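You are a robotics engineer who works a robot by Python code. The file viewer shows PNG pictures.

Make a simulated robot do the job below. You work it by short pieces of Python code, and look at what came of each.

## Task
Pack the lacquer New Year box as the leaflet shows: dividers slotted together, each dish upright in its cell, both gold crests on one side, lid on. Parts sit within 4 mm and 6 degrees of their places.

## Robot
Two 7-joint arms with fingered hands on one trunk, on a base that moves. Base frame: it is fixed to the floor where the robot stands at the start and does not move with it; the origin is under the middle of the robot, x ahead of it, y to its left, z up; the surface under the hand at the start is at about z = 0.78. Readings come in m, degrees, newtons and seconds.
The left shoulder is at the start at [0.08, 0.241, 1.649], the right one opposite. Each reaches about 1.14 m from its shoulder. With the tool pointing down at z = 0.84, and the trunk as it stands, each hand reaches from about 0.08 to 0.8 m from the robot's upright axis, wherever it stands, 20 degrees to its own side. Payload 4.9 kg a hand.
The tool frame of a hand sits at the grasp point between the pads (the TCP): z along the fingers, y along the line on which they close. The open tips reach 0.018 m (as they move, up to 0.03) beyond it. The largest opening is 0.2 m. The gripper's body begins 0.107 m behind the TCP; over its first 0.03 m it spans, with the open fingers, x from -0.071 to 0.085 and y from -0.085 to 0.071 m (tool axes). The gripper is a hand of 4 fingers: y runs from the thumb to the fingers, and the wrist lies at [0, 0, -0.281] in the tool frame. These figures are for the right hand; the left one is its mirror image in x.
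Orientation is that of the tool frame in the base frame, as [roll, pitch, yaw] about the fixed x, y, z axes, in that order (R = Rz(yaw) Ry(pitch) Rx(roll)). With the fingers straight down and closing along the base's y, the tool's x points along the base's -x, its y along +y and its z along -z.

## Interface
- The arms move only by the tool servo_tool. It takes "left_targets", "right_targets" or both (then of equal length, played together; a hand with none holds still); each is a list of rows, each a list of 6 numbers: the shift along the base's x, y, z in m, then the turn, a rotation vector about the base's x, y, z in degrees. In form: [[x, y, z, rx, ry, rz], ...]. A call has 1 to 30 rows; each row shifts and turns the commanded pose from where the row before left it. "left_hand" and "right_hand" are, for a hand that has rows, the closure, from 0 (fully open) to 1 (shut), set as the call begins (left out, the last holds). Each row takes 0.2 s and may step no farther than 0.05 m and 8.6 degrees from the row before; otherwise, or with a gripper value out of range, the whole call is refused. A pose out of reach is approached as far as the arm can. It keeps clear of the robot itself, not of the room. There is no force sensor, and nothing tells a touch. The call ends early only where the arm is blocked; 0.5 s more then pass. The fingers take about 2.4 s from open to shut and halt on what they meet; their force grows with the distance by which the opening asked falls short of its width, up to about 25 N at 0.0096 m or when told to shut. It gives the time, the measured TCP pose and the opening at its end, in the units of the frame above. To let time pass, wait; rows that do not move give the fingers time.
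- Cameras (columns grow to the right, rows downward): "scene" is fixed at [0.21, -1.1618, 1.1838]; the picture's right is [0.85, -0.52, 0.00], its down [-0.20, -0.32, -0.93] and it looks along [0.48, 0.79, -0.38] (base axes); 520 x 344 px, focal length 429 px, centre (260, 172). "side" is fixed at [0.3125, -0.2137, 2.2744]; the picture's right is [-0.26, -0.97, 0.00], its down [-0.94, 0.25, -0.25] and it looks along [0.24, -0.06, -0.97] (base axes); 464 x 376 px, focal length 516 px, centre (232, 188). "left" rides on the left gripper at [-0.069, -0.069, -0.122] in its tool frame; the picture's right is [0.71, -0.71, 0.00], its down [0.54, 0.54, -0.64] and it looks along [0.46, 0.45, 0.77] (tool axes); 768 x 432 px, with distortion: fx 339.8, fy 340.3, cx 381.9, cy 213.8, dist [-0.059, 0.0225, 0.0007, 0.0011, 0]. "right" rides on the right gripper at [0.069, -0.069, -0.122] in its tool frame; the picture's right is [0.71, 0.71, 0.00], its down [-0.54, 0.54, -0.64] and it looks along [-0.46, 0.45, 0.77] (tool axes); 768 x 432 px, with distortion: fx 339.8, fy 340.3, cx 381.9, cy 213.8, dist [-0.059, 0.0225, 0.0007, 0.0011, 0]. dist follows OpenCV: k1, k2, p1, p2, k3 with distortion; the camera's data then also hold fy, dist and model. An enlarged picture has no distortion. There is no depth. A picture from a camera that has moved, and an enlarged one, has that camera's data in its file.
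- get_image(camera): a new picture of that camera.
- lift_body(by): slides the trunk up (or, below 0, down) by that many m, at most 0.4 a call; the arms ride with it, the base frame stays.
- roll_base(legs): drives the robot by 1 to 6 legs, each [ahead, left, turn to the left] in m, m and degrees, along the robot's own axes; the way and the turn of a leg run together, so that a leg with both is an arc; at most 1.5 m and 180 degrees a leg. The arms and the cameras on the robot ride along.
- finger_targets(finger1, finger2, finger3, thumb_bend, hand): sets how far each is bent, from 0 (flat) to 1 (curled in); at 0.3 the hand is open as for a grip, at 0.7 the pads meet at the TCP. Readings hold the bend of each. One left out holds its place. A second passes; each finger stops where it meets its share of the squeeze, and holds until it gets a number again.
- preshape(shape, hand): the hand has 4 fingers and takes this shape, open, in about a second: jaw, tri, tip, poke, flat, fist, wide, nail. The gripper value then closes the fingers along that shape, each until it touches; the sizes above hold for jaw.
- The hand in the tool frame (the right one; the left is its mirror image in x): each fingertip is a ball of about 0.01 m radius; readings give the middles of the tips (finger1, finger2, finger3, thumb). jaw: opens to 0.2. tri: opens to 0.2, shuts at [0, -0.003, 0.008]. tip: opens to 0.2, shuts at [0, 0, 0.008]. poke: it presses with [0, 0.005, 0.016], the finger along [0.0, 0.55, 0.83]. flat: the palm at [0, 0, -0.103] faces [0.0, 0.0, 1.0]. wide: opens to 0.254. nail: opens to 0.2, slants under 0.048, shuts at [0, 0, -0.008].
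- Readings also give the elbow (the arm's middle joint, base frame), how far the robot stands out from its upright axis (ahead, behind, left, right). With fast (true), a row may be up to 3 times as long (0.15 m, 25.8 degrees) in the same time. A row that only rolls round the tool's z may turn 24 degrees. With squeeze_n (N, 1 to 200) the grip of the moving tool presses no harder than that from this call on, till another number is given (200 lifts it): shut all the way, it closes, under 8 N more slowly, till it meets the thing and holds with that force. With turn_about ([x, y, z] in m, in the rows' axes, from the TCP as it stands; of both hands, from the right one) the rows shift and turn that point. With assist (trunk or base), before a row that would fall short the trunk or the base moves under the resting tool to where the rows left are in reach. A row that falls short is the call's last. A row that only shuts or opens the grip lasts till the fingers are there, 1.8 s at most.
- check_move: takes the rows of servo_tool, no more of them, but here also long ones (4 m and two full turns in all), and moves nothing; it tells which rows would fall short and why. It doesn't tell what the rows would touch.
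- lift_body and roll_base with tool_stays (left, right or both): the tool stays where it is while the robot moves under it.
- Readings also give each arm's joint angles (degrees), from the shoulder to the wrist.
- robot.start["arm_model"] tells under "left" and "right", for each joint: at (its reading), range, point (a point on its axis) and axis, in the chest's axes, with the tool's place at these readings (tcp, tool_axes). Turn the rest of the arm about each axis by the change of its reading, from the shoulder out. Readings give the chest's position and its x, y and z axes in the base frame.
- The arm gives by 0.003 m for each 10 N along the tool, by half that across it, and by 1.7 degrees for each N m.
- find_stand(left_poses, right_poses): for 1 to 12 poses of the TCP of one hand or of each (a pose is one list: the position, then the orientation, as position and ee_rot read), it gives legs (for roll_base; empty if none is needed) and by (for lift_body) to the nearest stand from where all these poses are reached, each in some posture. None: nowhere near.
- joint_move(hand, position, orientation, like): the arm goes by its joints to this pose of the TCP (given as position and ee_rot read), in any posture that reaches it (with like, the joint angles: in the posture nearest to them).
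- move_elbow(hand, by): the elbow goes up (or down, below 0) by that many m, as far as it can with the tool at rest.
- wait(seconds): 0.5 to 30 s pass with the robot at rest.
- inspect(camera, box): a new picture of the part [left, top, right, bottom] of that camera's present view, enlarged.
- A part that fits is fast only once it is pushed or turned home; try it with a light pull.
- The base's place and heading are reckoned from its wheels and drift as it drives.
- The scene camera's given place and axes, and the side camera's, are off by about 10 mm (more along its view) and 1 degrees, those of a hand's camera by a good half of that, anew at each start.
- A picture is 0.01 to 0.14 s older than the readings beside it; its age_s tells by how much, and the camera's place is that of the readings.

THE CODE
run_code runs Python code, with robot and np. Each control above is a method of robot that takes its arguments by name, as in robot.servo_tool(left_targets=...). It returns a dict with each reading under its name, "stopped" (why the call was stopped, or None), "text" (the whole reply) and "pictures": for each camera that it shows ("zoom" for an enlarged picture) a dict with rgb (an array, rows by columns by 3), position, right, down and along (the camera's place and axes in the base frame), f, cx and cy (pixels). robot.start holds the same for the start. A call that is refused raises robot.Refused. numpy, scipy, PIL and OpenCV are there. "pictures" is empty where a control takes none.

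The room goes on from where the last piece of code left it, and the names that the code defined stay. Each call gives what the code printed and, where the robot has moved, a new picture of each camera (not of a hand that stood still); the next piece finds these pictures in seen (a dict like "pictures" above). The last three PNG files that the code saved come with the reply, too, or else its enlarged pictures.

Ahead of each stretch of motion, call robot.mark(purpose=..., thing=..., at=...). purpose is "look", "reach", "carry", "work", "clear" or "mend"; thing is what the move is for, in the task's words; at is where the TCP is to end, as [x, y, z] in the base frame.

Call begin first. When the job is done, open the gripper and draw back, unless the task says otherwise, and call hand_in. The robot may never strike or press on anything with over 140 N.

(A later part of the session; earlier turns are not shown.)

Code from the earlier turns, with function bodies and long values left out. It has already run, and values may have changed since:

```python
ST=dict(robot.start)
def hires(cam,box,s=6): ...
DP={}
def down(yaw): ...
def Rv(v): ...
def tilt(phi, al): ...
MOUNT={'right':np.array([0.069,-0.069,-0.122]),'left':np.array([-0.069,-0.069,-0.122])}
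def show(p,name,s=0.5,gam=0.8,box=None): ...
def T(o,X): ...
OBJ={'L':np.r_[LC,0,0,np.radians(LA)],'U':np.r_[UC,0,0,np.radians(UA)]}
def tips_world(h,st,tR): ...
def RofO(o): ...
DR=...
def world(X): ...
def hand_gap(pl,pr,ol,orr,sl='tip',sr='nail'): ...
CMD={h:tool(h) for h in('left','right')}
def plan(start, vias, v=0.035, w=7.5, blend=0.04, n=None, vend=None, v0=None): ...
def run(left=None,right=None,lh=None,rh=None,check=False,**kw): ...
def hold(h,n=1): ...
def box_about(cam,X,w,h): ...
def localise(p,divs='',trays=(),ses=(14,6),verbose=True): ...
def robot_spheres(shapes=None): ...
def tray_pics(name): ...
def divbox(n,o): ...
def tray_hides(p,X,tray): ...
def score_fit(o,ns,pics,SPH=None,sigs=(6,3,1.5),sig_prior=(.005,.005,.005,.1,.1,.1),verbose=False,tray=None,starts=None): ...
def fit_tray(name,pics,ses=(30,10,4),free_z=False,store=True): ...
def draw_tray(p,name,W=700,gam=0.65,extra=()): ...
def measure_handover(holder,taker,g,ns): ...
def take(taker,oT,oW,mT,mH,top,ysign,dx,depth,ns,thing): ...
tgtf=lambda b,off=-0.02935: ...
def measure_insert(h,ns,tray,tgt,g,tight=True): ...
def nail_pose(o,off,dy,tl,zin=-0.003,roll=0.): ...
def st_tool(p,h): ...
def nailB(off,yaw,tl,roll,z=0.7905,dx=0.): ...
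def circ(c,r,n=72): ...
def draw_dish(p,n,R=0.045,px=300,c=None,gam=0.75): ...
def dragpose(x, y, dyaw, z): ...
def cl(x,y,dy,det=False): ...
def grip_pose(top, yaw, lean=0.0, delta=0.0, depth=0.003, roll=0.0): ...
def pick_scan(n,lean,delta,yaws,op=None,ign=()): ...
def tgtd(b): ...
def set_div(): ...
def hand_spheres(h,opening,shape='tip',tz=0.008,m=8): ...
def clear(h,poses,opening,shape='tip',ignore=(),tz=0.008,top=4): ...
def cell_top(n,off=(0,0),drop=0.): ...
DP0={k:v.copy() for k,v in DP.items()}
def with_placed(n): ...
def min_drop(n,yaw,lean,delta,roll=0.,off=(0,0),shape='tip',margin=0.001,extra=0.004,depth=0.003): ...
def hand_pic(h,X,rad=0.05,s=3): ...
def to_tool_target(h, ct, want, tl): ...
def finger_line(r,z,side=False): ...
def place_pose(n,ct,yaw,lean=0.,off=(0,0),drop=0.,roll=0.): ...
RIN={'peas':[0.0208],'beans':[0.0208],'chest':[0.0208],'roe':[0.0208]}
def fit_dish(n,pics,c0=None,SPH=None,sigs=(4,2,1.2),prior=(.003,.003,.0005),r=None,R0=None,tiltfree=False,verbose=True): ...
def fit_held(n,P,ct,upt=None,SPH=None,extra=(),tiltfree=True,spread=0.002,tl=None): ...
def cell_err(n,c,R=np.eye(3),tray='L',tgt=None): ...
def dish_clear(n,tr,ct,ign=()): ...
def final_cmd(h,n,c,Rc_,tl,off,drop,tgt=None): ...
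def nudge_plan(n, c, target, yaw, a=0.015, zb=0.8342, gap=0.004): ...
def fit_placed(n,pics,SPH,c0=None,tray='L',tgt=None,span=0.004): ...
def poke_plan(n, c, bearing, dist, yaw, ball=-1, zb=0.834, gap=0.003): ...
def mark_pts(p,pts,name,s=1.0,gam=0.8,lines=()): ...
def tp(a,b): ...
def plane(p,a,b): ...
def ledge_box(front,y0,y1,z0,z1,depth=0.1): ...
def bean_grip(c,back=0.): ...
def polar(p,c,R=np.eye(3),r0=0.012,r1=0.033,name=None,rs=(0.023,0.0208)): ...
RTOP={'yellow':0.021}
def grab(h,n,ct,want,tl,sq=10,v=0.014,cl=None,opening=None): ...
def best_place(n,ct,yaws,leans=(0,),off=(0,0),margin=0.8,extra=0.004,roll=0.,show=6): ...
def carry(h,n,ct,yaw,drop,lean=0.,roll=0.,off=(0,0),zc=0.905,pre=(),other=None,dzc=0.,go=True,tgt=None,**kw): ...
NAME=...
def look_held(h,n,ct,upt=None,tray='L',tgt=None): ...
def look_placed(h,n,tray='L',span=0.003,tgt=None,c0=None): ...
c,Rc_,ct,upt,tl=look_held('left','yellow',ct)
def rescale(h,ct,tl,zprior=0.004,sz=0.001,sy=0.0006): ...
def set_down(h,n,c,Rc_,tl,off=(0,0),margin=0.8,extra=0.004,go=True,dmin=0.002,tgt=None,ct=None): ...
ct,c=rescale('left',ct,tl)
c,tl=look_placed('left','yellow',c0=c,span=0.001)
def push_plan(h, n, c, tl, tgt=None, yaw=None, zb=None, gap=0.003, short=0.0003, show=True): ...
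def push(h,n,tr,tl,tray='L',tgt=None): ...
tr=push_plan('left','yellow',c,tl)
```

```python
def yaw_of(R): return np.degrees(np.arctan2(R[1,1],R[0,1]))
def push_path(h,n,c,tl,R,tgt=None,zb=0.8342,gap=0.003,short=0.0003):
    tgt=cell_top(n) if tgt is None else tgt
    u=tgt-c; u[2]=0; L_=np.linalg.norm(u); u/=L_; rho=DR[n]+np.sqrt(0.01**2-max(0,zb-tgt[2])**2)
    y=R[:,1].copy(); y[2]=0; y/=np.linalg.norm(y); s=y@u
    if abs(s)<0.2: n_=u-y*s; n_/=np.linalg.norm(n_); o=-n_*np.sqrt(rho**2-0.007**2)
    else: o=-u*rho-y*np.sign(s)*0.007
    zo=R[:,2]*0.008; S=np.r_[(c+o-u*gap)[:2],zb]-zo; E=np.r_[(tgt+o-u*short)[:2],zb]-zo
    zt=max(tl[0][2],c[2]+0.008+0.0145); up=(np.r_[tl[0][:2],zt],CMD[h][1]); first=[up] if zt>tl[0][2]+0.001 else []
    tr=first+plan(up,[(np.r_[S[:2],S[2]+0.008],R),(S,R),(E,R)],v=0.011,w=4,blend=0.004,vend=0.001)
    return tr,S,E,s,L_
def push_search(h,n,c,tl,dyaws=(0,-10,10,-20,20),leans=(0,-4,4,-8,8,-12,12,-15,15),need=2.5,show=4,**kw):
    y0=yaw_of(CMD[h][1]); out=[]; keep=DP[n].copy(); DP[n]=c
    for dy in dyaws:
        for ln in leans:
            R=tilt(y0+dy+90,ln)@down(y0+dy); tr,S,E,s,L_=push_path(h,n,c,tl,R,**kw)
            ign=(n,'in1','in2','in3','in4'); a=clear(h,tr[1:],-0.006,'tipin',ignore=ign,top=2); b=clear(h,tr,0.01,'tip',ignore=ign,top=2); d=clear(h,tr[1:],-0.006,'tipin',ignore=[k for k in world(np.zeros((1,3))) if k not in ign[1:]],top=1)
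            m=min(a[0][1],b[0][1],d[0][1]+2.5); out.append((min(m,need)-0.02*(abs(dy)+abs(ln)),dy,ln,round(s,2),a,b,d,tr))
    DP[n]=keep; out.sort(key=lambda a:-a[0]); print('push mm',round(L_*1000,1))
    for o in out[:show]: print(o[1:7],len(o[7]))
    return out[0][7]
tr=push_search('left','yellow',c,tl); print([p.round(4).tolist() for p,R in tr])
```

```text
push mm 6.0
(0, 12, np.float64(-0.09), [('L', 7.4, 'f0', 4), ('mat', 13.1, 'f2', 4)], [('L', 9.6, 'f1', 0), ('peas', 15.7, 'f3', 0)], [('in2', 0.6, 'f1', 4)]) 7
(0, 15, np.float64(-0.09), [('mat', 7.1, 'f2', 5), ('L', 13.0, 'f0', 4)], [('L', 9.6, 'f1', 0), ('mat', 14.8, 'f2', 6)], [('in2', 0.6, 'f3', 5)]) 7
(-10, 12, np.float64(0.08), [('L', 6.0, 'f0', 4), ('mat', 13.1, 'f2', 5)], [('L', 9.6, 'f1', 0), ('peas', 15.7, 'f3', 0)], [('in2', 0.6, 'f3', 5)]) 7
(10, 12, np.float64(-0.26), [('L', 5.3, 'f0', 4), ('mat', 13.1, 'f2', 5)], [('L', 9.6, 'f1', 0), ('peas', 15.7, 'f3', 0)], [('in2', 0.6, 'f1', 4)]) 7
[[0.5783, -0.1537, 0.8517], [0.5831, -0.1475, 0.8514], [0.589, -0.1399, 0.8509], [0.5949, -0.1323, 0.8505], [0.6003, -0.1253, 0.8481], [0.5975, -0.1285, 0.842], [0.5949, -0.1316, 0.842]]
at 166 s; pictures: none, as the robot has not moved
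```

```python
c,tl=push('left','yellow',tr,tl)
```

```text
left t=168.1 [ 0.5955 -0.1329  0.8423] err mm [-1.7 -1.   1.7] deg [-0.25 -0.05  0.07] open 0.0 q [-18.1, 1.9, -18.9, 93.2, -11.3, -95.0, 1.1] chest z 1.5687
   tips [[-0.1456, 0.0002, -0.0123], [-0.0003, 0.0144, 0.0088], [0.1448, 0.0003, -0.0119], [-0.0003, -0.0098, 0.0102]] [0.0, 0.68, 0.0, 0.7]
tray L [ 0.5906 -0.099   0.8457] moved mm [-0.6  -1.98 -0.01] deg -0.06 [('si+x', 0.9), ('si-x', 0.8), ('si+y', 0.0), ('sc+x', 0.5), ('sc-y', 0.9), ('sc-x', 0.4), ('sc+y', 0.4)]
dl [-0.2  0.5  0.1] [ 0.03 -0.    0.04] n 4 res 0.15 0.3
yellow top off [ 3.9  3.8 -0.4] bottom off [ 3.9  3.8 -0.4]
at 168 s; pictures: scene, left, side, z1.png, z2.png
```

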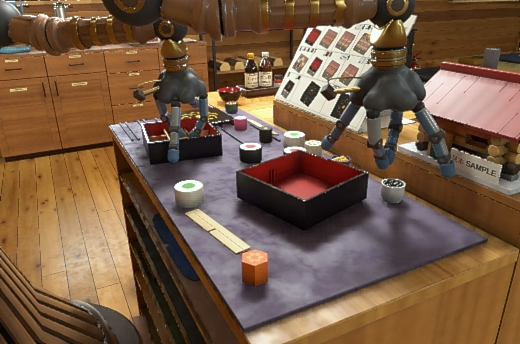

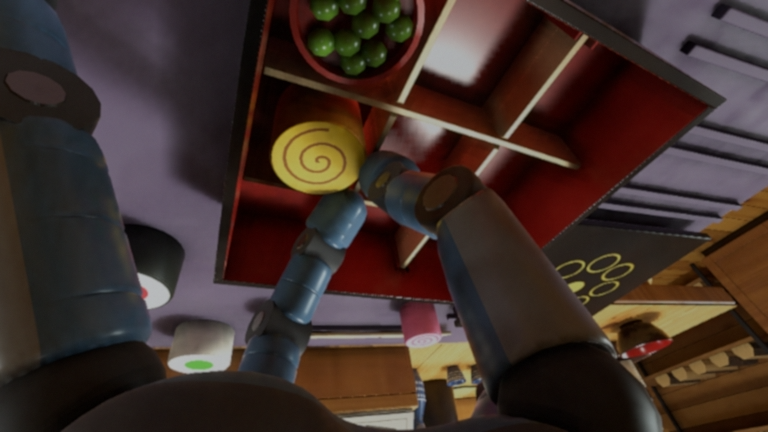

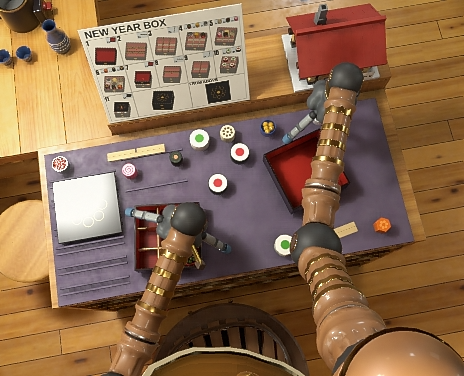

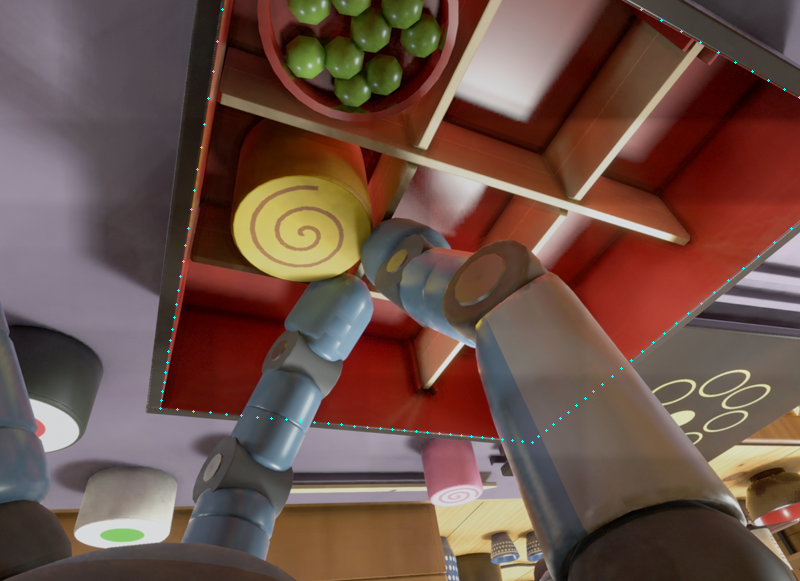

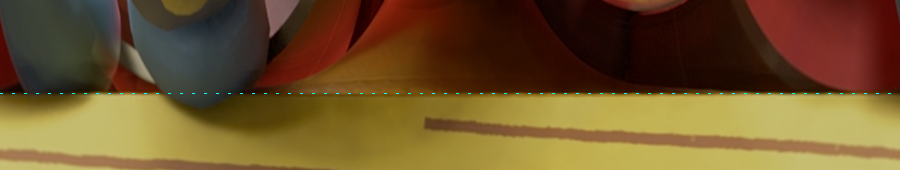

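```python
tw=tips_world('left',ST,tl); RL=RofO(OBJ['L'])
print('tips in tray frame mm',((tw-OBJ['L'][:3])@RL*1000).round(1)); print('dish',((c-OBJ['L'][:3])@RL*1000).round(1))
d=world(tw)
for i in(1,3): print(i,sorted([(round(float(v[i])*1000-10,1),k) for k,v in d.items()])[:3])
Cx=hires('scene',box_about('scene',c+[0,0,0.02],70,56),6); show(Cx,'z1.png',2.2,0.6)
P=hand_pic('left',c,0.06,5); show(P,'z2.png',0.6,0.55)
```

```text
tips in tray frame mm [[ -43.9 -165.5  -21.2]
 [  25.6  -35.7  -12. ]
 [  65.5   96.9   38. ]
 [   3.4  -26.1  -13.4]]
dish [  3.9 -55.2 -17.4]
1 [(-1.0, 'yellow'), (1.1, 'in4'), (1.9, 'in2')]
3 [(-1.9, 'yellow'), (-0.4, 'in2'), (16.2, 'in4')]
at 168 s; pictures: z1.png, z2.png
```

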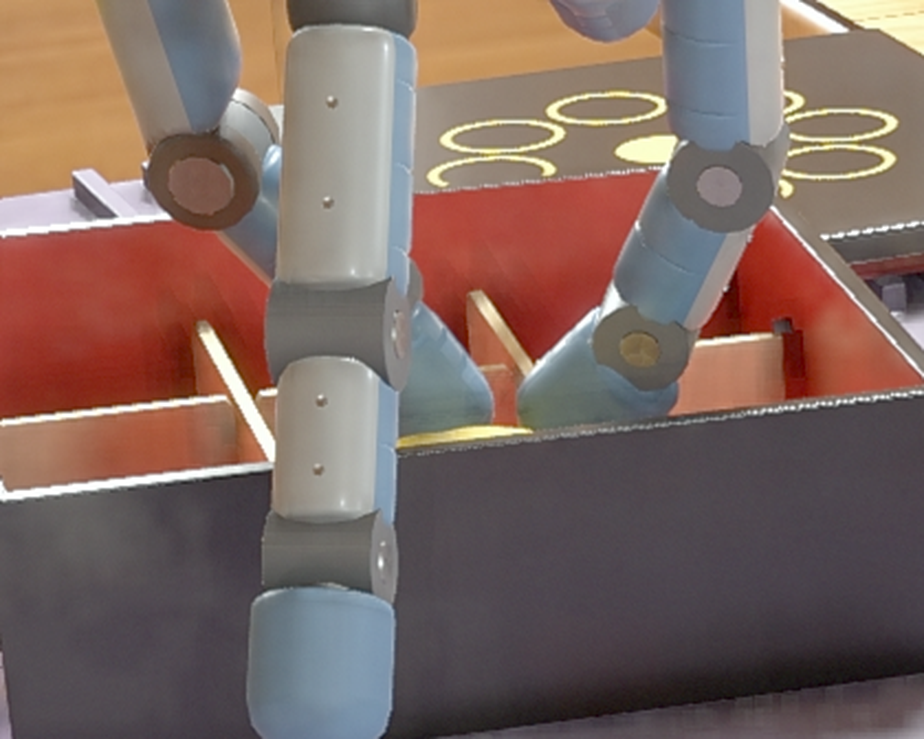

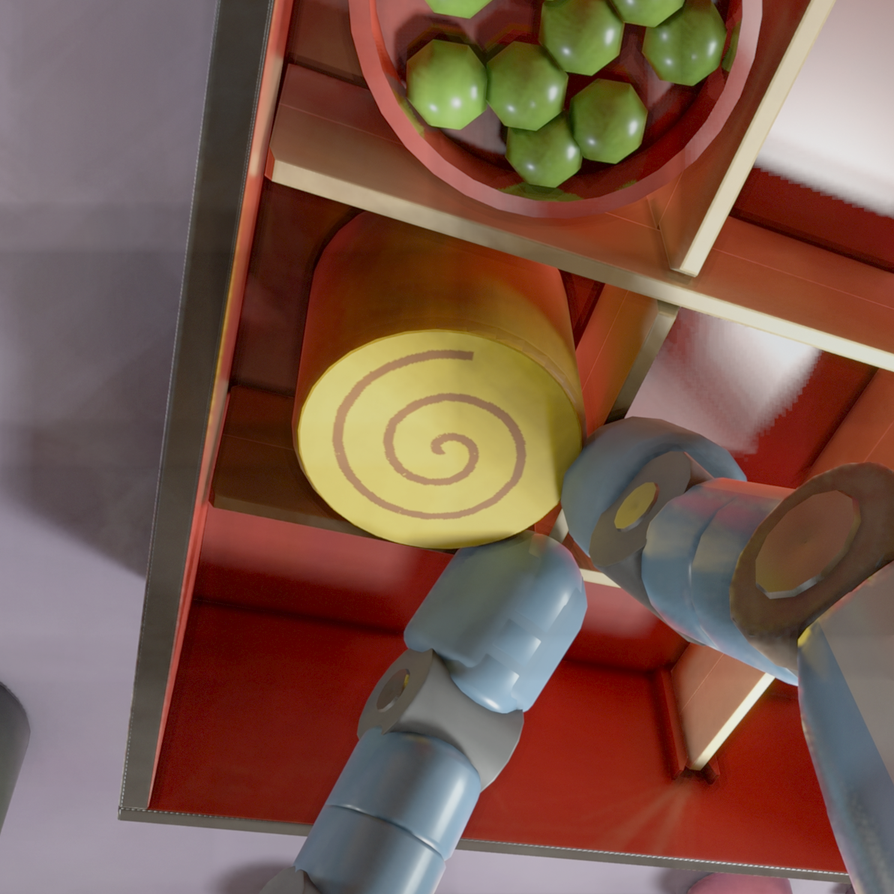

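```python
p0,R0c=CMD['left']; d=RL@np.array([-0.0042,-0.0038,0])
run(left=[(p0+[0,0,0.0012],R0c),(p0+d*0.5+[0,0,0.0012],R0c),(p0+d+[0,0,0.0012],R0c)])
c,tl=look_placed('left','yellow',span=0.002)
print(((tips_world('left',ST,tl)-OBJ['L'][:3])@RL*1000).round(1))
```

```text
left t=169.2 [ 0.5895 -0.1342  0.8431] err mm [-2.9  0.6  1.4] deg [-0.19  0.23  0.01] open 0.0 q [-18.4, 1.7, -19.1, 93.5, -11.4, -95.3, 1.5] chest z 1.5687
   tips [[-0.145, 0.0009, -0.0125], [-0.0001, 0.009, 0.0078], [0.1449, -0.0003, -0.0134], [-0.0001, -0.0069, 0.0092]] [0.0, 0.7, 0.0, 0.7]
tray L [ 0.5863 -0.1024  0.8457] moved mm [-4.22 -3.36 -0.  ] deg 0.17 [('si+x', 1.0), ('si-x', 0.6), ('si+y', 0.1), ('sc+x', 0.3), ('sc-y', 0.9), ('sc-x', 0.4), ('sc+y', 0.3)]
dl [ 0.7 -0.2 -0.8] [ 0.06 -0.07  0.03] n 4 res 0.14 0.3
yellow top off [ 3.2  3.3 -0.4] bottom off [ 3.2  3.3 -0.4]
[[ -44.4 -163.9  -20.6]
 [  19.4  -32.4  -10.9]
 [  64.1   98.1   39.6]
 [   4.9  -26.   -12.2]]
at 170 s; pictures: scene, left, side, z1.png, z2.png
```

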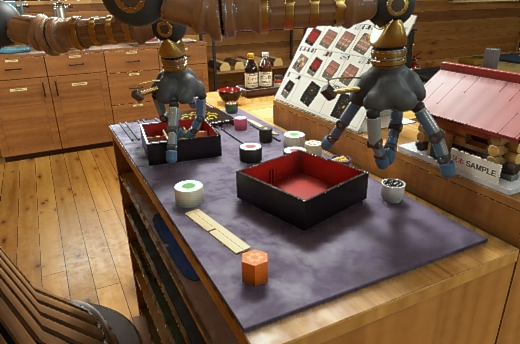

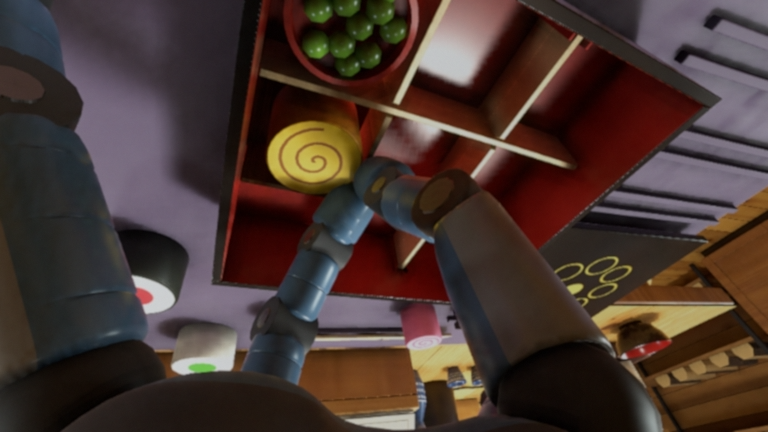

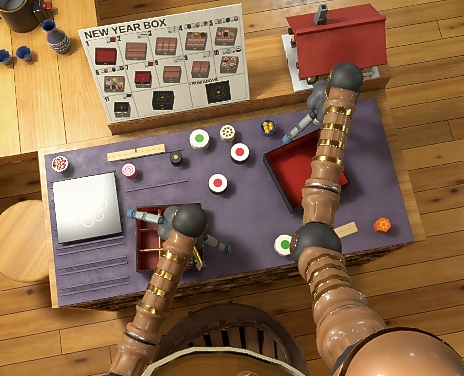

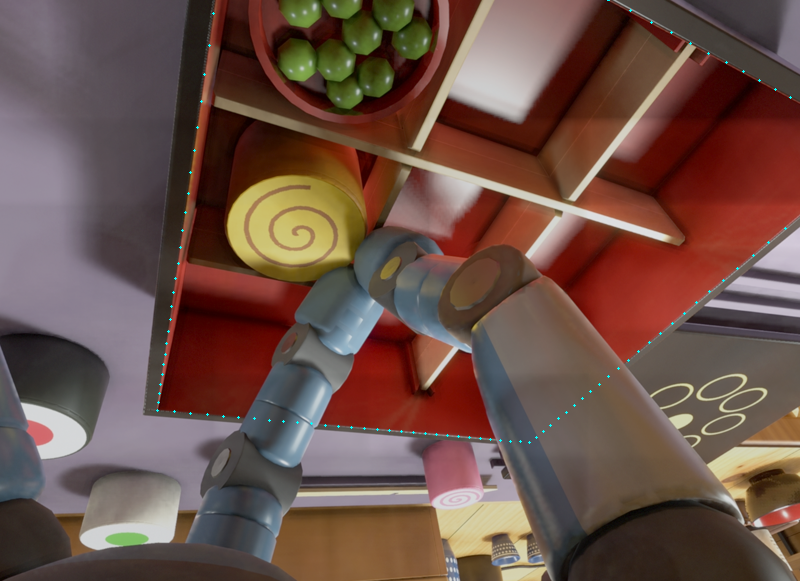

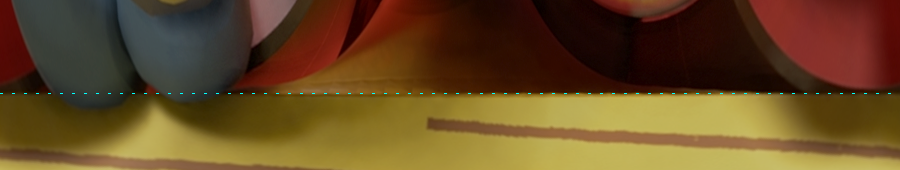

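```python
DP['peas']=DP0['peas']=cell_top('peas',(-0.0003,0))
def repinch_search(h,n,c,tgt=None,yaws=None,leans=(0,-4,4,-7,7),zb=0.8338,dl=0.,show=5,op=0.0025):
    tgt=cell_top(n) if tgt is None else tgt; out=[]; dz=zb-tgt[2]
    r=np.sqrt((DR[n]+np.sqrt(max(0.01**2-max(dz,0)**2,0)))**2-dl*dl)-0.01
    for y in yaws:
        for ln in leans:
            A=grip_pose(np.r_[c[:2],tgt[2]],y,ln,dl,-dz); B=grip_pose(tgt,y,ln,dl,-dz); ign=(n,'in1','in2','in3','in4')
            a=clear(h,[A,B],2*(r+op),'tip',ignore=ign,top=3); b=clear(h,[A,B],2*r-0.002,'tipin',ignore=(n,),top=3); bb=[k for k in b if k[2] in('f0','f2')]
            out.append((min(a[0][1],bb[0][1] if bb else 9)-0.03*abs(ln),round(y,1),ln,a,b,A,B,2*(r+op)))
    out.sort(key=lambda a:-a[0])
    for o in out[:show]: print(o[1:5])
    return out[0][5:]
yL=np.degrees(OBJ['L'][5])
A,B,op=repinch_search('left','yellow',c,yaws=yL+np.arange(-29,-17,2.)); print(op)
```

```text
(np.float64(-37.1), -4, [('peas', -0.0, 'f3', 1), ('L', 0.2, 'f1', 1), ('mat', 35.0, 'f1', 0)], [('in3', 0.2, 'f3', 1), ('in4', 0.2, 'f1', 0), ('L', 1.3, 'f1', 1)])
(np.float64(-37.1), -7, [('peas', -0.0, 'f3', 1), ('L', 0.9, 'f1', 1), ('mat', 34.4, 'f0', 0)], [('in3', 0.2, 'f3', 1), ('in4', 0.2, 'f1', 0), ('peas', 1.9, 'f3', 1)])
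(np.float64(-39.1), -7, [('L', -0.4, 'f1', 1), ('peas', 0.8, 'f3', 1), ('mat', 34.4, 'f0', 0)], [('in4', 0.2, 'f1', 0), ('in3', 0.3, 'f3', 1), ('L', 0.7, 'f1', 1)])
(np.float64(-37.1), 0, [('L', -0.7, 'f1', 1), ('peas', -0.1, 'f3', 1), ('mat', 35.0, 'f1', 0)], [('in3', 0.2, 'f3', 1), ('in4', 0.2, 'f1', 0), ('L', 0.4, 'f1', 1)])
(np.float64(-35.1), 0, [('peas', -0.8, 'f3', 1), ('L', 0.6, 'f1', 1), ('mat', 35.0, 'f1', 0)], [('in3', 0.2, 'f3', 1), ('in4', 0.2, 'f1', 0), ('peas', 1.1, 'f3', 1)])
0.04620900621712445
at 170 s; pictures: none, as the robot has not moved
```

```python
tg_=cell_top('yellow',(0.0005,0.0005))
for dl in(0.003,0.005):
    A,B,op=repinch_search('left','yellow',c,tgt=tg_,yaws=yL+np.arange(-33,-19,2.),leans=(0,-4,-7,4),dl=dl,show=3,zb=0.834); print(op)
```

```text
(np.float64(-37.1), 0, [('L', 1.8, 'f0', 0), ('peas', 2.8, 'f3', 1), ('mat', 35.2, 'f1', 0)], [('in4', 0.4, 'f1', 1), ('in3', 0.8, 'f3', 1), ('L', 3.7, 'f1', 1)])
(np.float64(-35.1), 4, [('peas', 1.9, 'f3', 1), ('L', 3.0, 'f1', 1), ('mat', 35.2, 'f1', 0)], [('in4', 0.4, 'f1', 1), ('in3', 0.7, 'f3', 1), ('peas', 3.5, 'f3', 1)])
(np.float64(-39.1), -4, [('L', 1.7, 'f0', 0), ('peas', 3.8, 'f3', 1), ('mat', 35.2, 'f1', 0)], [('in4', 0.4, 'f1', 0), ('in3', 0.9, 'f3', 1), ('L', 3.3, 'f1', 1)])
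0.04566980376200027
(np.float64(-37.1), 4, [('L', 3.5, 'f1', 1), ('peas', 4.2, 'f3', 1), ('mat', 35.2, 'f1', 0)], [('in4', 0.4, 'f1', 1), ('in3', 1.1, 'f3', 1), ('in2', 2.9, 'f3', 0)])
(np.float64(-35.1), 4, [('peas', 3.3, 'f3', 1), ('L', 4.9, 'f1', 1), ('mat', 35.2, 'f1', 0)], [('in4', 0.4, 'f1', 1), ('in3', 0.9, 'f3', 1), ('in2', 3.4, 'f3', 0)])
(np.float64(-33.1), 4, [('peas', 2.4, 'f3', 1), ('L', 6.0, 'f0', 0), ('mat', 35.2, 'f1', 0)], [('in4', 0.4, 'f1', 1), ('in3', 0.8, 'f3', 1), ('in2', 4.0, 'f3', 0)])
0.04514004563117343
at 170 s; pictures: none, as the robot has not moved
```

```python
dz=tl[0]-CMD['left'][0]; p0,R0c=CMD['left']
up=(tl[0]+[0.0007,0.001,0.007],R0c)
tr=[up]+plan(up,[(A[0]+[0,0,0.009],A[1]),A],v=0.009,w=3,blend=0.003,vend=0.001)
print(len(tr),clear('left',tr[1:],0.046,'tip',top=4),clear('left',tr[:3],0.01,'tip',top=3))
robot.mark(purpose='mend',thing=NAME['yellow'],at=B[0].tolist())
run(left=[(p-dz,R) for p,R in tr],lh=1-0.0465/0.2)
c,tl=look_placed('left','yellow',span=0.001,c0=c)
RL=RofO(OBJ['L']); print((tl[0]-A[0])*1000,((tips_world('left',ST,tl)-OBJ['L'][:3])@RL*1000).round(1),((c-tl[0])@tl[1]*1000).round(1))
```

```text
6 [('in3', 0.8, 'f3', 4), ('in4', 1.2, 'f1', 4), ('yellow', 1.9, 'f3', 4), ('in2', 2.0, 'f3', 4)] [('yellow', 3.3, 'f1', 2), ('in4', 8.2, 'f1', 0), ('in2', 8.3, 'f1', 0)]
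left t=171.2 [ 0.5815 -0.1533  0.8427] err mm [-1.   1.2  1.5] deg [ 0.2  -0.02  0.05] open 0.047 q [-17.6, 2.1, -18.1, 93.7, -3.5, -95.5, -1.8] chest z 1.5686
   tips [[-0.145, 0.0009, -0.0125], [-0.0002, 0.0324, 0.0083], [0.1466, 0.0001, -0.0124], [0.0003, -0.0329, 0.0082]] [0.0, 0.61, 0.0, 0.61]
tray L [ 0.5863 -0.1025  0.8457] moved mm [ 0.01 -0.18  0.  ] deg -0.0 [('si+x', 0.5), ('si-x', 0.6), ('si+y', 0.1), ('sc+x', 0.8), ('sc-y', 0.8), ('sc-x', 0.4), ('sc+y', 0.5)]
dl [-0.6 -1.1 -0.3] [-0.    0.03 -0.05] n 3 res 0.15 0.3
yellow top off [ 3.2  3.6 -0.7] bottom off [ 3.2  3.6 -0.7]
[ 0.3505 -0.5413  0.4424] [[ -55.2 -184.2   -1.3]
 [  35.   -65.3  -11.6]
 [  67.    79.7   19.7]
 [ -24.   -37.2  -11.4]] [-5.1 -0.6 14.1]
at 171 s; pictures: scene, left, side, z1.png, z2.png
```

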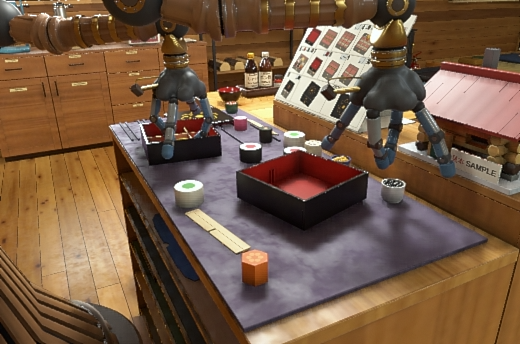

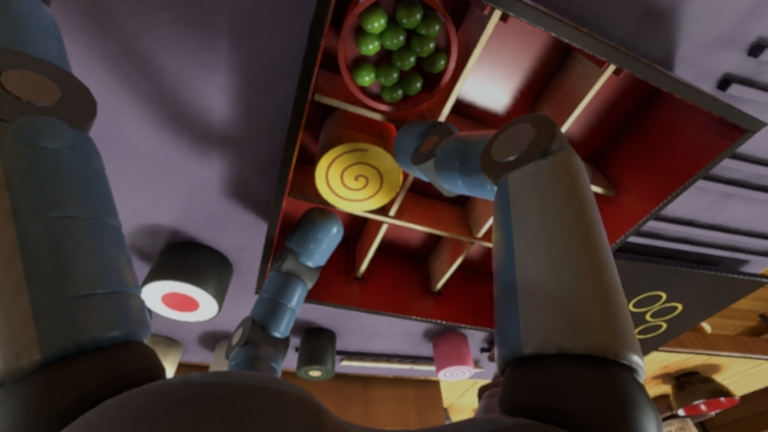

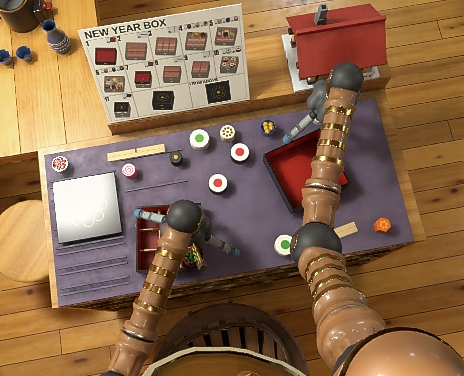

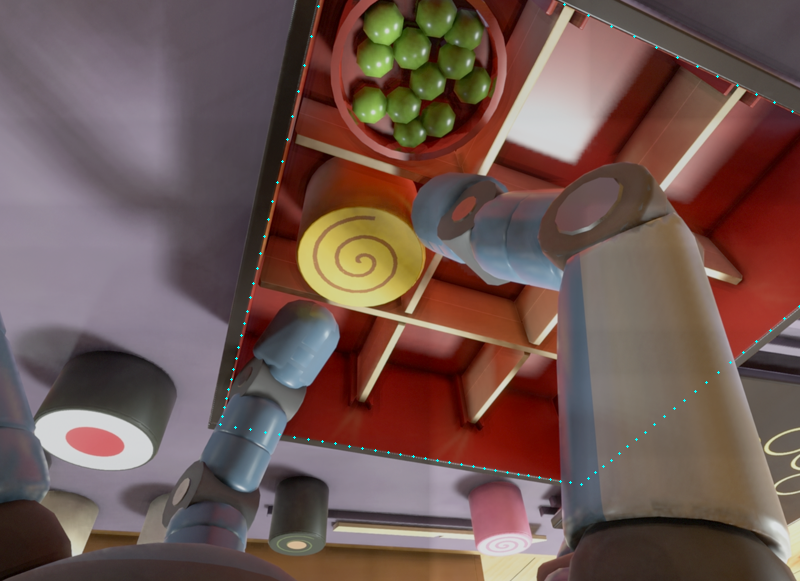

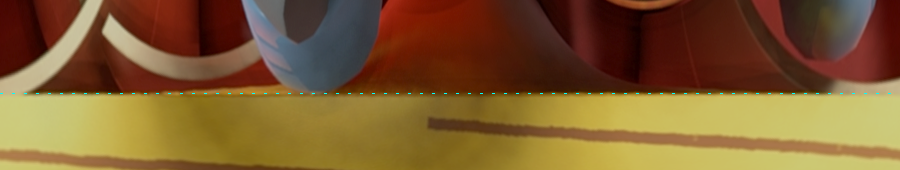

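```python
p0,R0c=CMD['left']
run(left=[(p0-[0,0,0.001],R0c)])
run(left=hold('left'),lh=0.87,squeeze_n=4)
print(((tips_world('left',ST,(tl[0]-[0,0,0.001],tl[1]))-OBJ['L'][:3])@RL*1000).round(1))
if ST['left_opening']>0.032:
    p0,R0c=CMD['left']; d=cell_top('yellow',(0.0003,0.0003))-c; d[2]=0
    run(left=[(p0+[0,0,0.0025],R0c),(p0+d*0.5+[0,0,0.003],R0c),(p0+d+[0,0,0.0025],R0c),(p0+d+[0,0,0.0003],R0c)])
c,tl=look_placed('left','yellow',span=0.002)
```

```text
left t=171.7 [ 0.5808 -0.155   0.842 ] err mm [-1.8 -0.4  1.8] deg [ 0.26  0.11 -0.05] open 0.0471 q [-17.6, 2.2, -18.1, 93.5, -3.5, -95.4, -1.7] chest z 1.5686
   tips [[-0.145, 0.0009, -0.0125], [-0.0002, 0.0324, 0.0083], [0.1466, 0.0001, -0.0124], [-0.0006, -0.0316, 0.008]] [0.0, 0.61, 0.0, 0.61]
left t=172.6 [ 0.5806 -0.155   0.8421] err mm [-1.9 -0.4  1.9] deg [ 0.19  0.04 -0.05] open 0.0366 q [-17.6, 2.1, -18.1, 93.6, -3.5, -95.3, -1.7] chest z 1.5686
   tips [[-0.138, 0.0005, -0.0055], [0.0003, 0.0291, 0.0089], [0.1358, -0.0003, -0.0047], [0.0003, -0.028, 0.0082]] [0.1, 0.62, 0.12, 0.63]
[[ -52.4 -177.2   -8.8]
 [  32.2  -63.4  -13.2]
 [  62.3   70.6   10.2]
 [ -19.5  -39.3  -12.4]]
left t=173.7 [ 0.5777 -0.157   0.8432] err mm [-1.3  0.1  2.7] deg [ 0.12 -0.11 -0.  ] open 0.0351 q [-17.8, 1.9, -18.3, 93.9, -3.6, -95.5, -1.3] chest z 1.5687
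   tips [[-0.1268, 0.0002, 0.0015], [0.0005, 0.0258, 0.0059], [0.1256, 0.0001, 0.0008], [0.0001, -0.0259, 0.0081]] [0.19, 0.64, 0.19, 0.63]
tray L [ 0.5853 -0.1022  0.8457] moved mm [-1.06  0.37 -0.  ] deg -0.33 [('si+x', 0.5), ('si-x', 0.7), ('si+y', 0.1), ('sc+x', 0.1), ('sc-y', 0.8), ('sc-x', 0.1), ('sc+y', 0.6)]
dl [-0.2 -0.2 -0.5] [ 0.03  0.03 -0.04] n 4 res 0.05 0.1
yellow top off [ 2.3 -3.  -0.6] bottom off [ 2.3 -3.  -0.6]
at 174 s; pictures: scene, left, side, z1.png, z2.png
```

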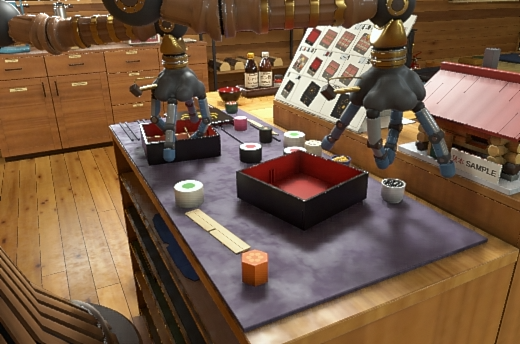

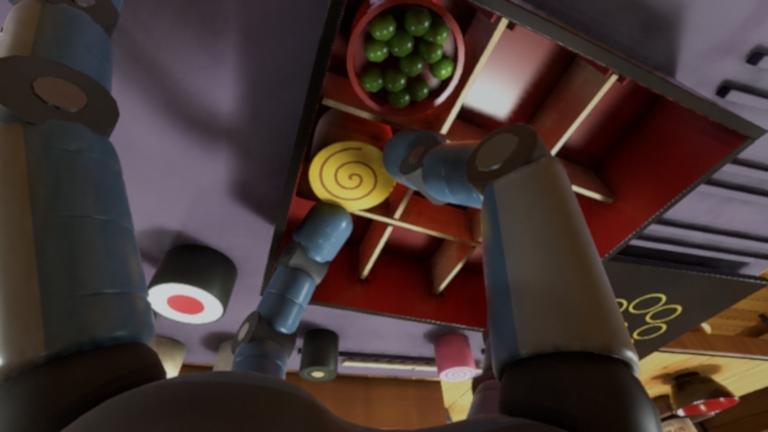

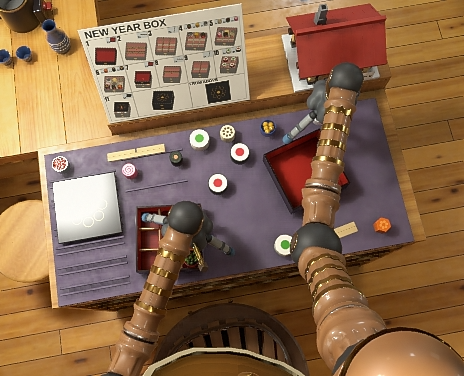

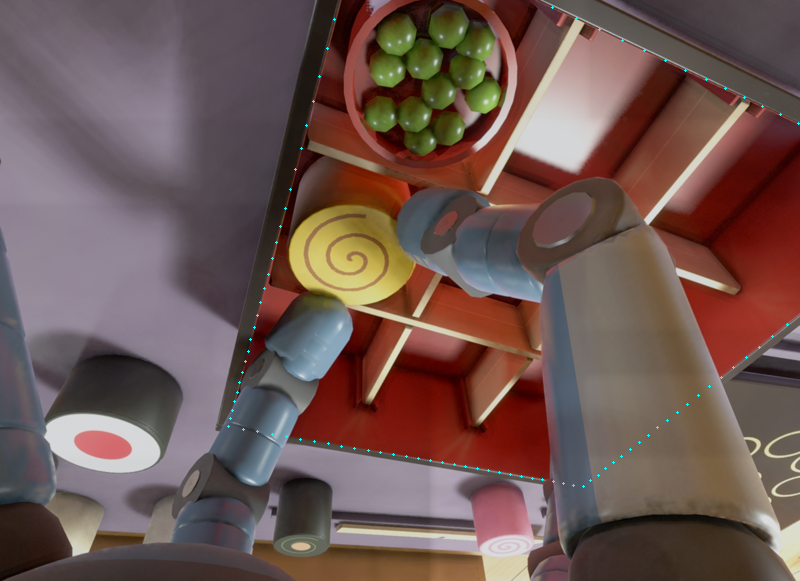

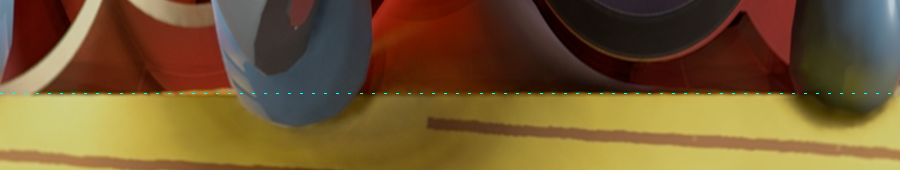

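```python
P=hires('left',[110,0,660,400],3); SPH=robot_spheres(); tl=localise(P,trays=['L'],ses=(20,8,4))
for u in((0,0),(6,0),(-6,0)):
    c1,R1_,s=fit_dish1('yellow',[P],c0=c,SPH=SPH,prior=(.003,.003,.001),r=0.0214,R0=Rv([u[0],u[1],0]),tiltfree=True,sigs=(3,1.5)); cell_err('yellow',c1,R1_); print(s)
Pz=hand_pic('left',c-[0,0,0.015],0.05,5); im=draw_dish(Pz,'yellow',c=c,px=800,R=0.045,gam=0.5); im.save('z1.png')
print(((tips_world('left',ST,tl)-OBJ['L'][:3])@RofO(OBJ['L'])*1000).round(1))
```

```text
dl [-0.2 -0.2 -0.5] [ 0.03  0.03 -0.04] n 4 res 0.06 0.1
yellow fit [ 0.5731 -0.1631  0.8296] moved [-1.1  0.1  1.5  0.   1.4] vis [67]
yellow top off [ 1.1 -3.1  0.9] bottom off [ 0.3 -3.3  0.9]
-445.0602580423984
yellow fit [ 0.5731 -0.1631  0.8296] moved [-1.1  0.1  1.4 -5.9  1.5] vis [68]
yellow top off [ 1.2 -3.1  0.9] bottom off [ 0.3 -3.2  0.9]
-446.73030234442064
yellow fit [ 0.5732 -0.1631  0.8295] moved [-1.   0.1  1.4  6.   1.3] vis [66]
yellow top off [ 1.2 -3.1  0.8] bottom off [ 0.4 -3.3  0.8]
-440.2478998931318
[[ -48.5 -170.3  -13.8]
 [  28.   -65.4   -8.9]
 [  56.7   58.4    5.3]
 [ -19.1  -44.   -11.1]]
at 174 s; pictures: z1.png
```

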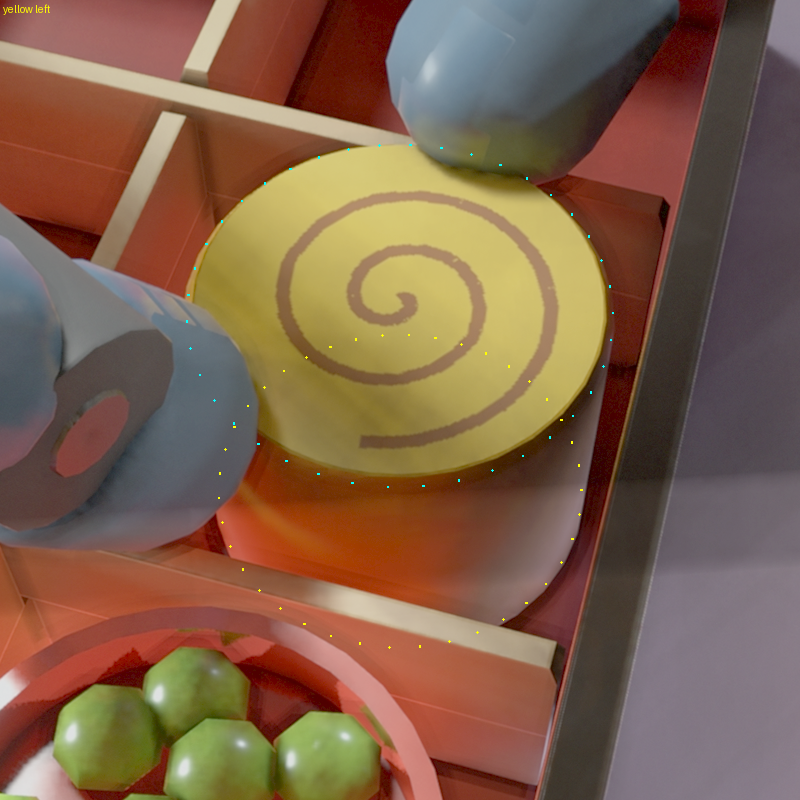

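```python
run(left=hold('left'),lh=1-0.047/0.2)
c,tl=look_placed('left','yellow',span=0.001,c0=c)
P=hires('left',[110,0,660,400],3); SPH=robot_spheres(); tl=localise(P,trays=['L'],ses=(20,8,4))
for r_ in(0.0212,0.0216):
    c1,R1_,s=fit_dish1('yellow',[P],c0=np.r_[c[:2],0.8284],SPH=SPH,prior=(.003,.003,.0001),r=r_,sigs=(3,1.5)); cell_err('yellow',c1); print(s)
cp=fit_placed('peas',[P],SPH,span=0.001)
print(((tips_world('left',ST,tl)-OBJ['L'][:3])@RofO(OBJ['L'])*1000).round(1))
```

```text
left t=175.2 [ 0.5771 -0.1571  0.8419] err mm [-1.9 -0.   1.4] deg [ 0.04 -0.19 -0.15] open 0.0478 q [-17.8, 1.8, -18.3, 93.9, -3.6, -95.3, -1.4] chest z 1.5686
   tips [[-0.145, 0.0006, -0.012], [-0.0002, 0.0358, 0.0096], [0.1452, -0.0005, -0.013], [-0.0001, -0.0318, 0.0079]] [0.0, 0.59, 0.0, 0.61]
tray L [ 0.5853 -0.1022  0.8457] moved mm [-0.01  0.02 -0.  ] deg 0.03 [('si+x', 0.5), ('si-x', 0.5), ('si+y', 0.1), ('sc+x', 0.4), ('sc-y', 0.8), ('sc-x', 0.1), ('sc+y', 0.5)]
dl [ 0.3 -0.2 -0.1] [-0.01 -0.    0.1 ] n 3 res 0.06 0.2
yellow top off [ 2.3 -2.9 -0.6] bottom off [ 2.3 -2.9 -0.6]
dl [ 0.3 -0.2 -0.1] [-0.   -0.    0.11] n 3 res 0.09 0.2
yellow fit [ 0.5738 -0.1632  0.8287] moved [-0.4 -0.1  0.3  0.  -0. ] vis [90]
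yellow top off [ 1.9 -3.1 -0. ] bottom off [ 1.9 -3.1 -0. ]
-558.9084735847097
yellow fit [ 0.5741 -0.1629  0.8281] moved [-0.1  0.2 -0.3  0.  -0. ] vis [90]
yellow top off [ 2.1 -2.8 -0.6] bottom off [ 2.1 -2.8 -0.6]
-540.8499164003894
peas top off [ 0.1 -0.4 -0.4] bottom off [ 0.1 -0.4 -0.4]
[[ -56.3 -187.8   -2.5]
 [  36.8  -69.9  -13.5]
 [  63.8   75.5   19.5]
 [ -24.6  -41.7  -11.9]]
at 175 s; pictures: scene, left, side, z1.png, z2.png
```

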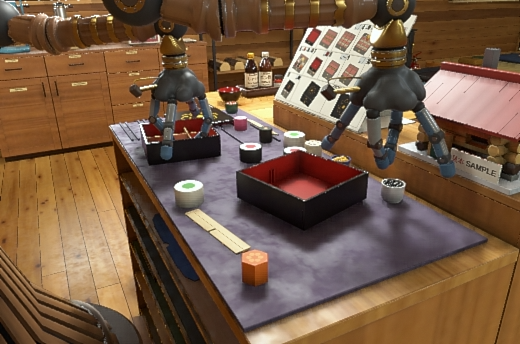

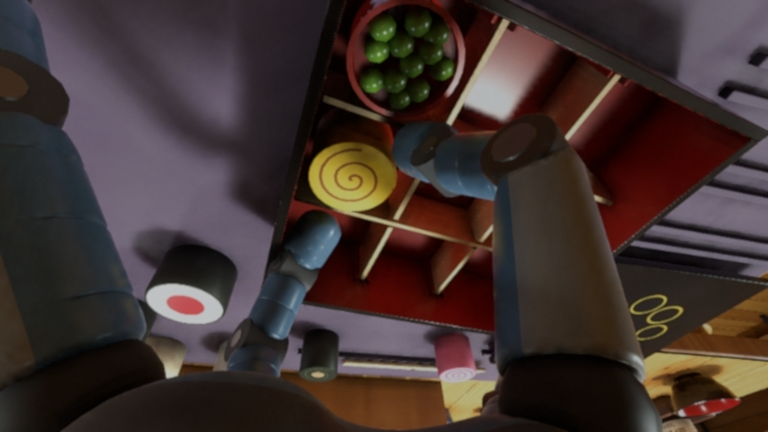

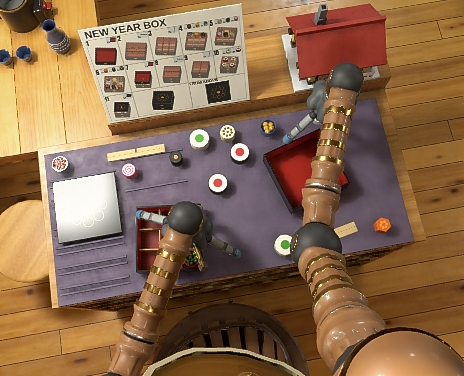

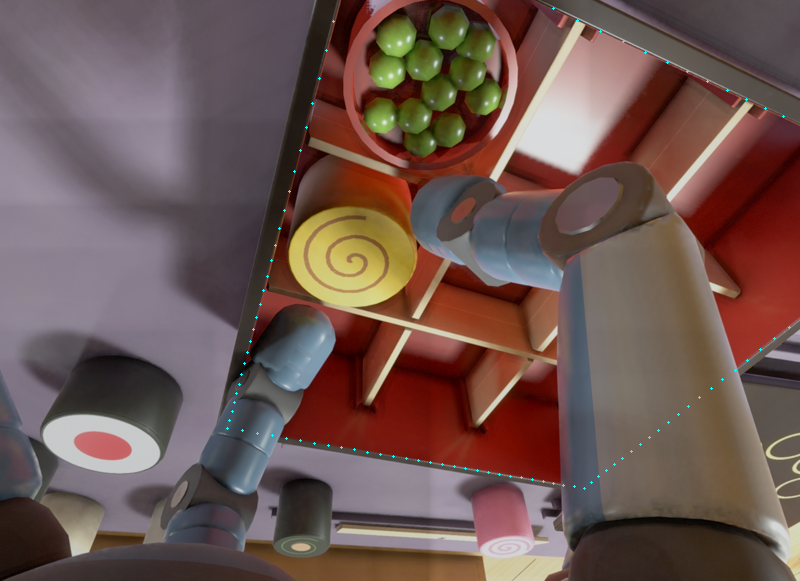

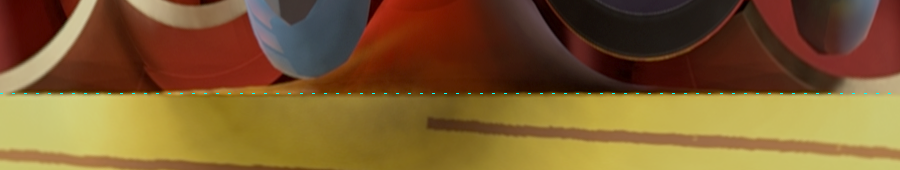

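```python
RL=RofO(OBJ['L']); yL=np.degrees(OBJ['L'][5]); DP['peas']=DP0['peas']=cp.copy()
def LW(v): return OBJ['L'][:3]+RL@(np.array(v)*1e-3)
y_=yL-8; Rn_=tilt(y_+90,5)@tilt(y_,-6.5)@down(y_); f2=np.array([0,0.0345,0.0088])
def at_f2(v): return LW(v)-Rn_@f2,Rn_
Sp=at_f2([33.5,-73.3,-11]); Cp=at_f2([29.9,-73.2,-11]); Ep=at_f2([26.7,-70.8,-11])
st=(tl[0],CMD['left'][1])
tr=plan(st,[(tl[0]+[0,0,0.006],CMD['left'][1]),(Sp[0]+[0,0,0.004],Rn_),Sp,Cp,Ep],v=0.007,w=4,blend=0.002,vend=0.001)
for p_,R_ in tr: print(((np.array([f2,[0,-0.0325,0.008]])@R_.T+p_-OBJ['L'][:3])@RL*1000).round(1).tolist(),clear('left',[(p_,R_)],0.047,'tip',top=3))
```

```text
[[35.6, -69.4, -7.1], [-25.5, -41.9, -6.1]] [('L', 3.9, 'f1', 0), ('yellow', 5.2, 'f1', 0), ('in3', 6.1, 'f3', 0)]
[[35.5, -70.2, -6.8], [-27.1, -46.3, -4.4]] [('L', 3.3, 'f1', 0), ('yellow', 5.4, 'f1', 0), ('peas', 6.1, 'f3', 0)]
[[35.2, -71.0, -6.9], [-28.6, -50.7, -3.0]] [('L', 2.6, 'f1', 0), ('yellow', 5.3, 'f1', 0), ('peas', 5.6, 'f3', 0)]
[[34.8, -71.8, -6.9], [-29.9, -55.3, -1.6]] [('L', 2.0, 'f1', 0), ('yellow', 5.2, 'f1', 0), ('peas', 6.0, 'f3', 0)]
[[34.2, -72.5, -7.0], [-31.2, -59.8, -0.2]] [('L', 1.5, 'f1', 0), ('yellow', 5.0, 'f1', 0), ('in4', 6.2, 'f1', 0)]
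[[33.6, -73.2, -7.5], [-32.4, -64.4, 0.7]] [('L', 0.8, 'f1', 0), ('yellow', 4.3, 'f1', 0), ('in4', 5.6, 'f1', 0)]
[[30.1, -73.0, -11.0], [-35.8, -64.4, -2.7]] [('yellow', -0.5, 'f1', 0), ('L', 0.6, 'f1', 0), ('in4', 2.0, 'f1', 0)]
[[26.7, -70.8, -11.0], [-39.2, -62.3, -2.7]] [('yellow', -2.6, 'f1', 0), ('in4', 2.2, 'f1', 0), ('L', 2.7, 'f1', 0)]
at 175 s; pictures: none, as the robot has not moved
```

```python
tr=tr[:5]+[at_f2(v) for v in([33.8,-72.8,-9],[33,-73,-11],[30,-73,-11],[28.2,-71.9,-11],[26.7,-70.8,-11])]
dz=tl[0]-CMD['left'][0]
run(left=[(p_-dz,R_) for p_,R_ in tr])
c,tl=look_placed('left','yellow',span=0.002)
print(((tips_world('left',ST,tl)-OBJ['L'][:3])@RofO(OBJ['L'])*1000).round(1))
```

```text
left t=177.7 [ 0.5643 -0.1666  0.8459] err mm [-2.  -0.1 -0.2] deg [-0.04  0.02  0.14] open 0.0472 q [-20.1, 6.2, -18.4, 89.4, -0.7, -102.8, 18.1] chest z 1.5686
   tips [[-0.1465, -0.0008, -0.0135], [0.0008, 0.034, 0.0082], [0.146, 0.001, -0.0131], [-0.0003, -0.0341, 0.0093]] [0.0, 0.6, 0.0, 0.61]
tray L [ 0.5813 -0.1009  0.8457] moved mm [-3.94  1.29  0.02] deg -1.14 [('si+x', 0.7), ('si-y', 1.1), ('si-x', 0.5), ('si+y', 0.3), ('sc+x', 0.1), ('sc-y', 1.0), ('sc-x', 0.2), ('sc+y', 0.3)]
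dl [0.5 0.1 0.7] [-0.06 -0.    0.01] n 4 res 0.09 0.2
yellow top off [ 1.7 -2.1 -0.4] bottom off [ 1.7 -2.1 -0.4]
[[ -17.2 -214.     1.8]
 [  32.1  -69.8  -11. ]
 [  18.6   75.3   26.2]
 [ -35.4  -63.5   -4.6]]
at 178 s; pictures: scene, left, side, z1.png, z2.png
```

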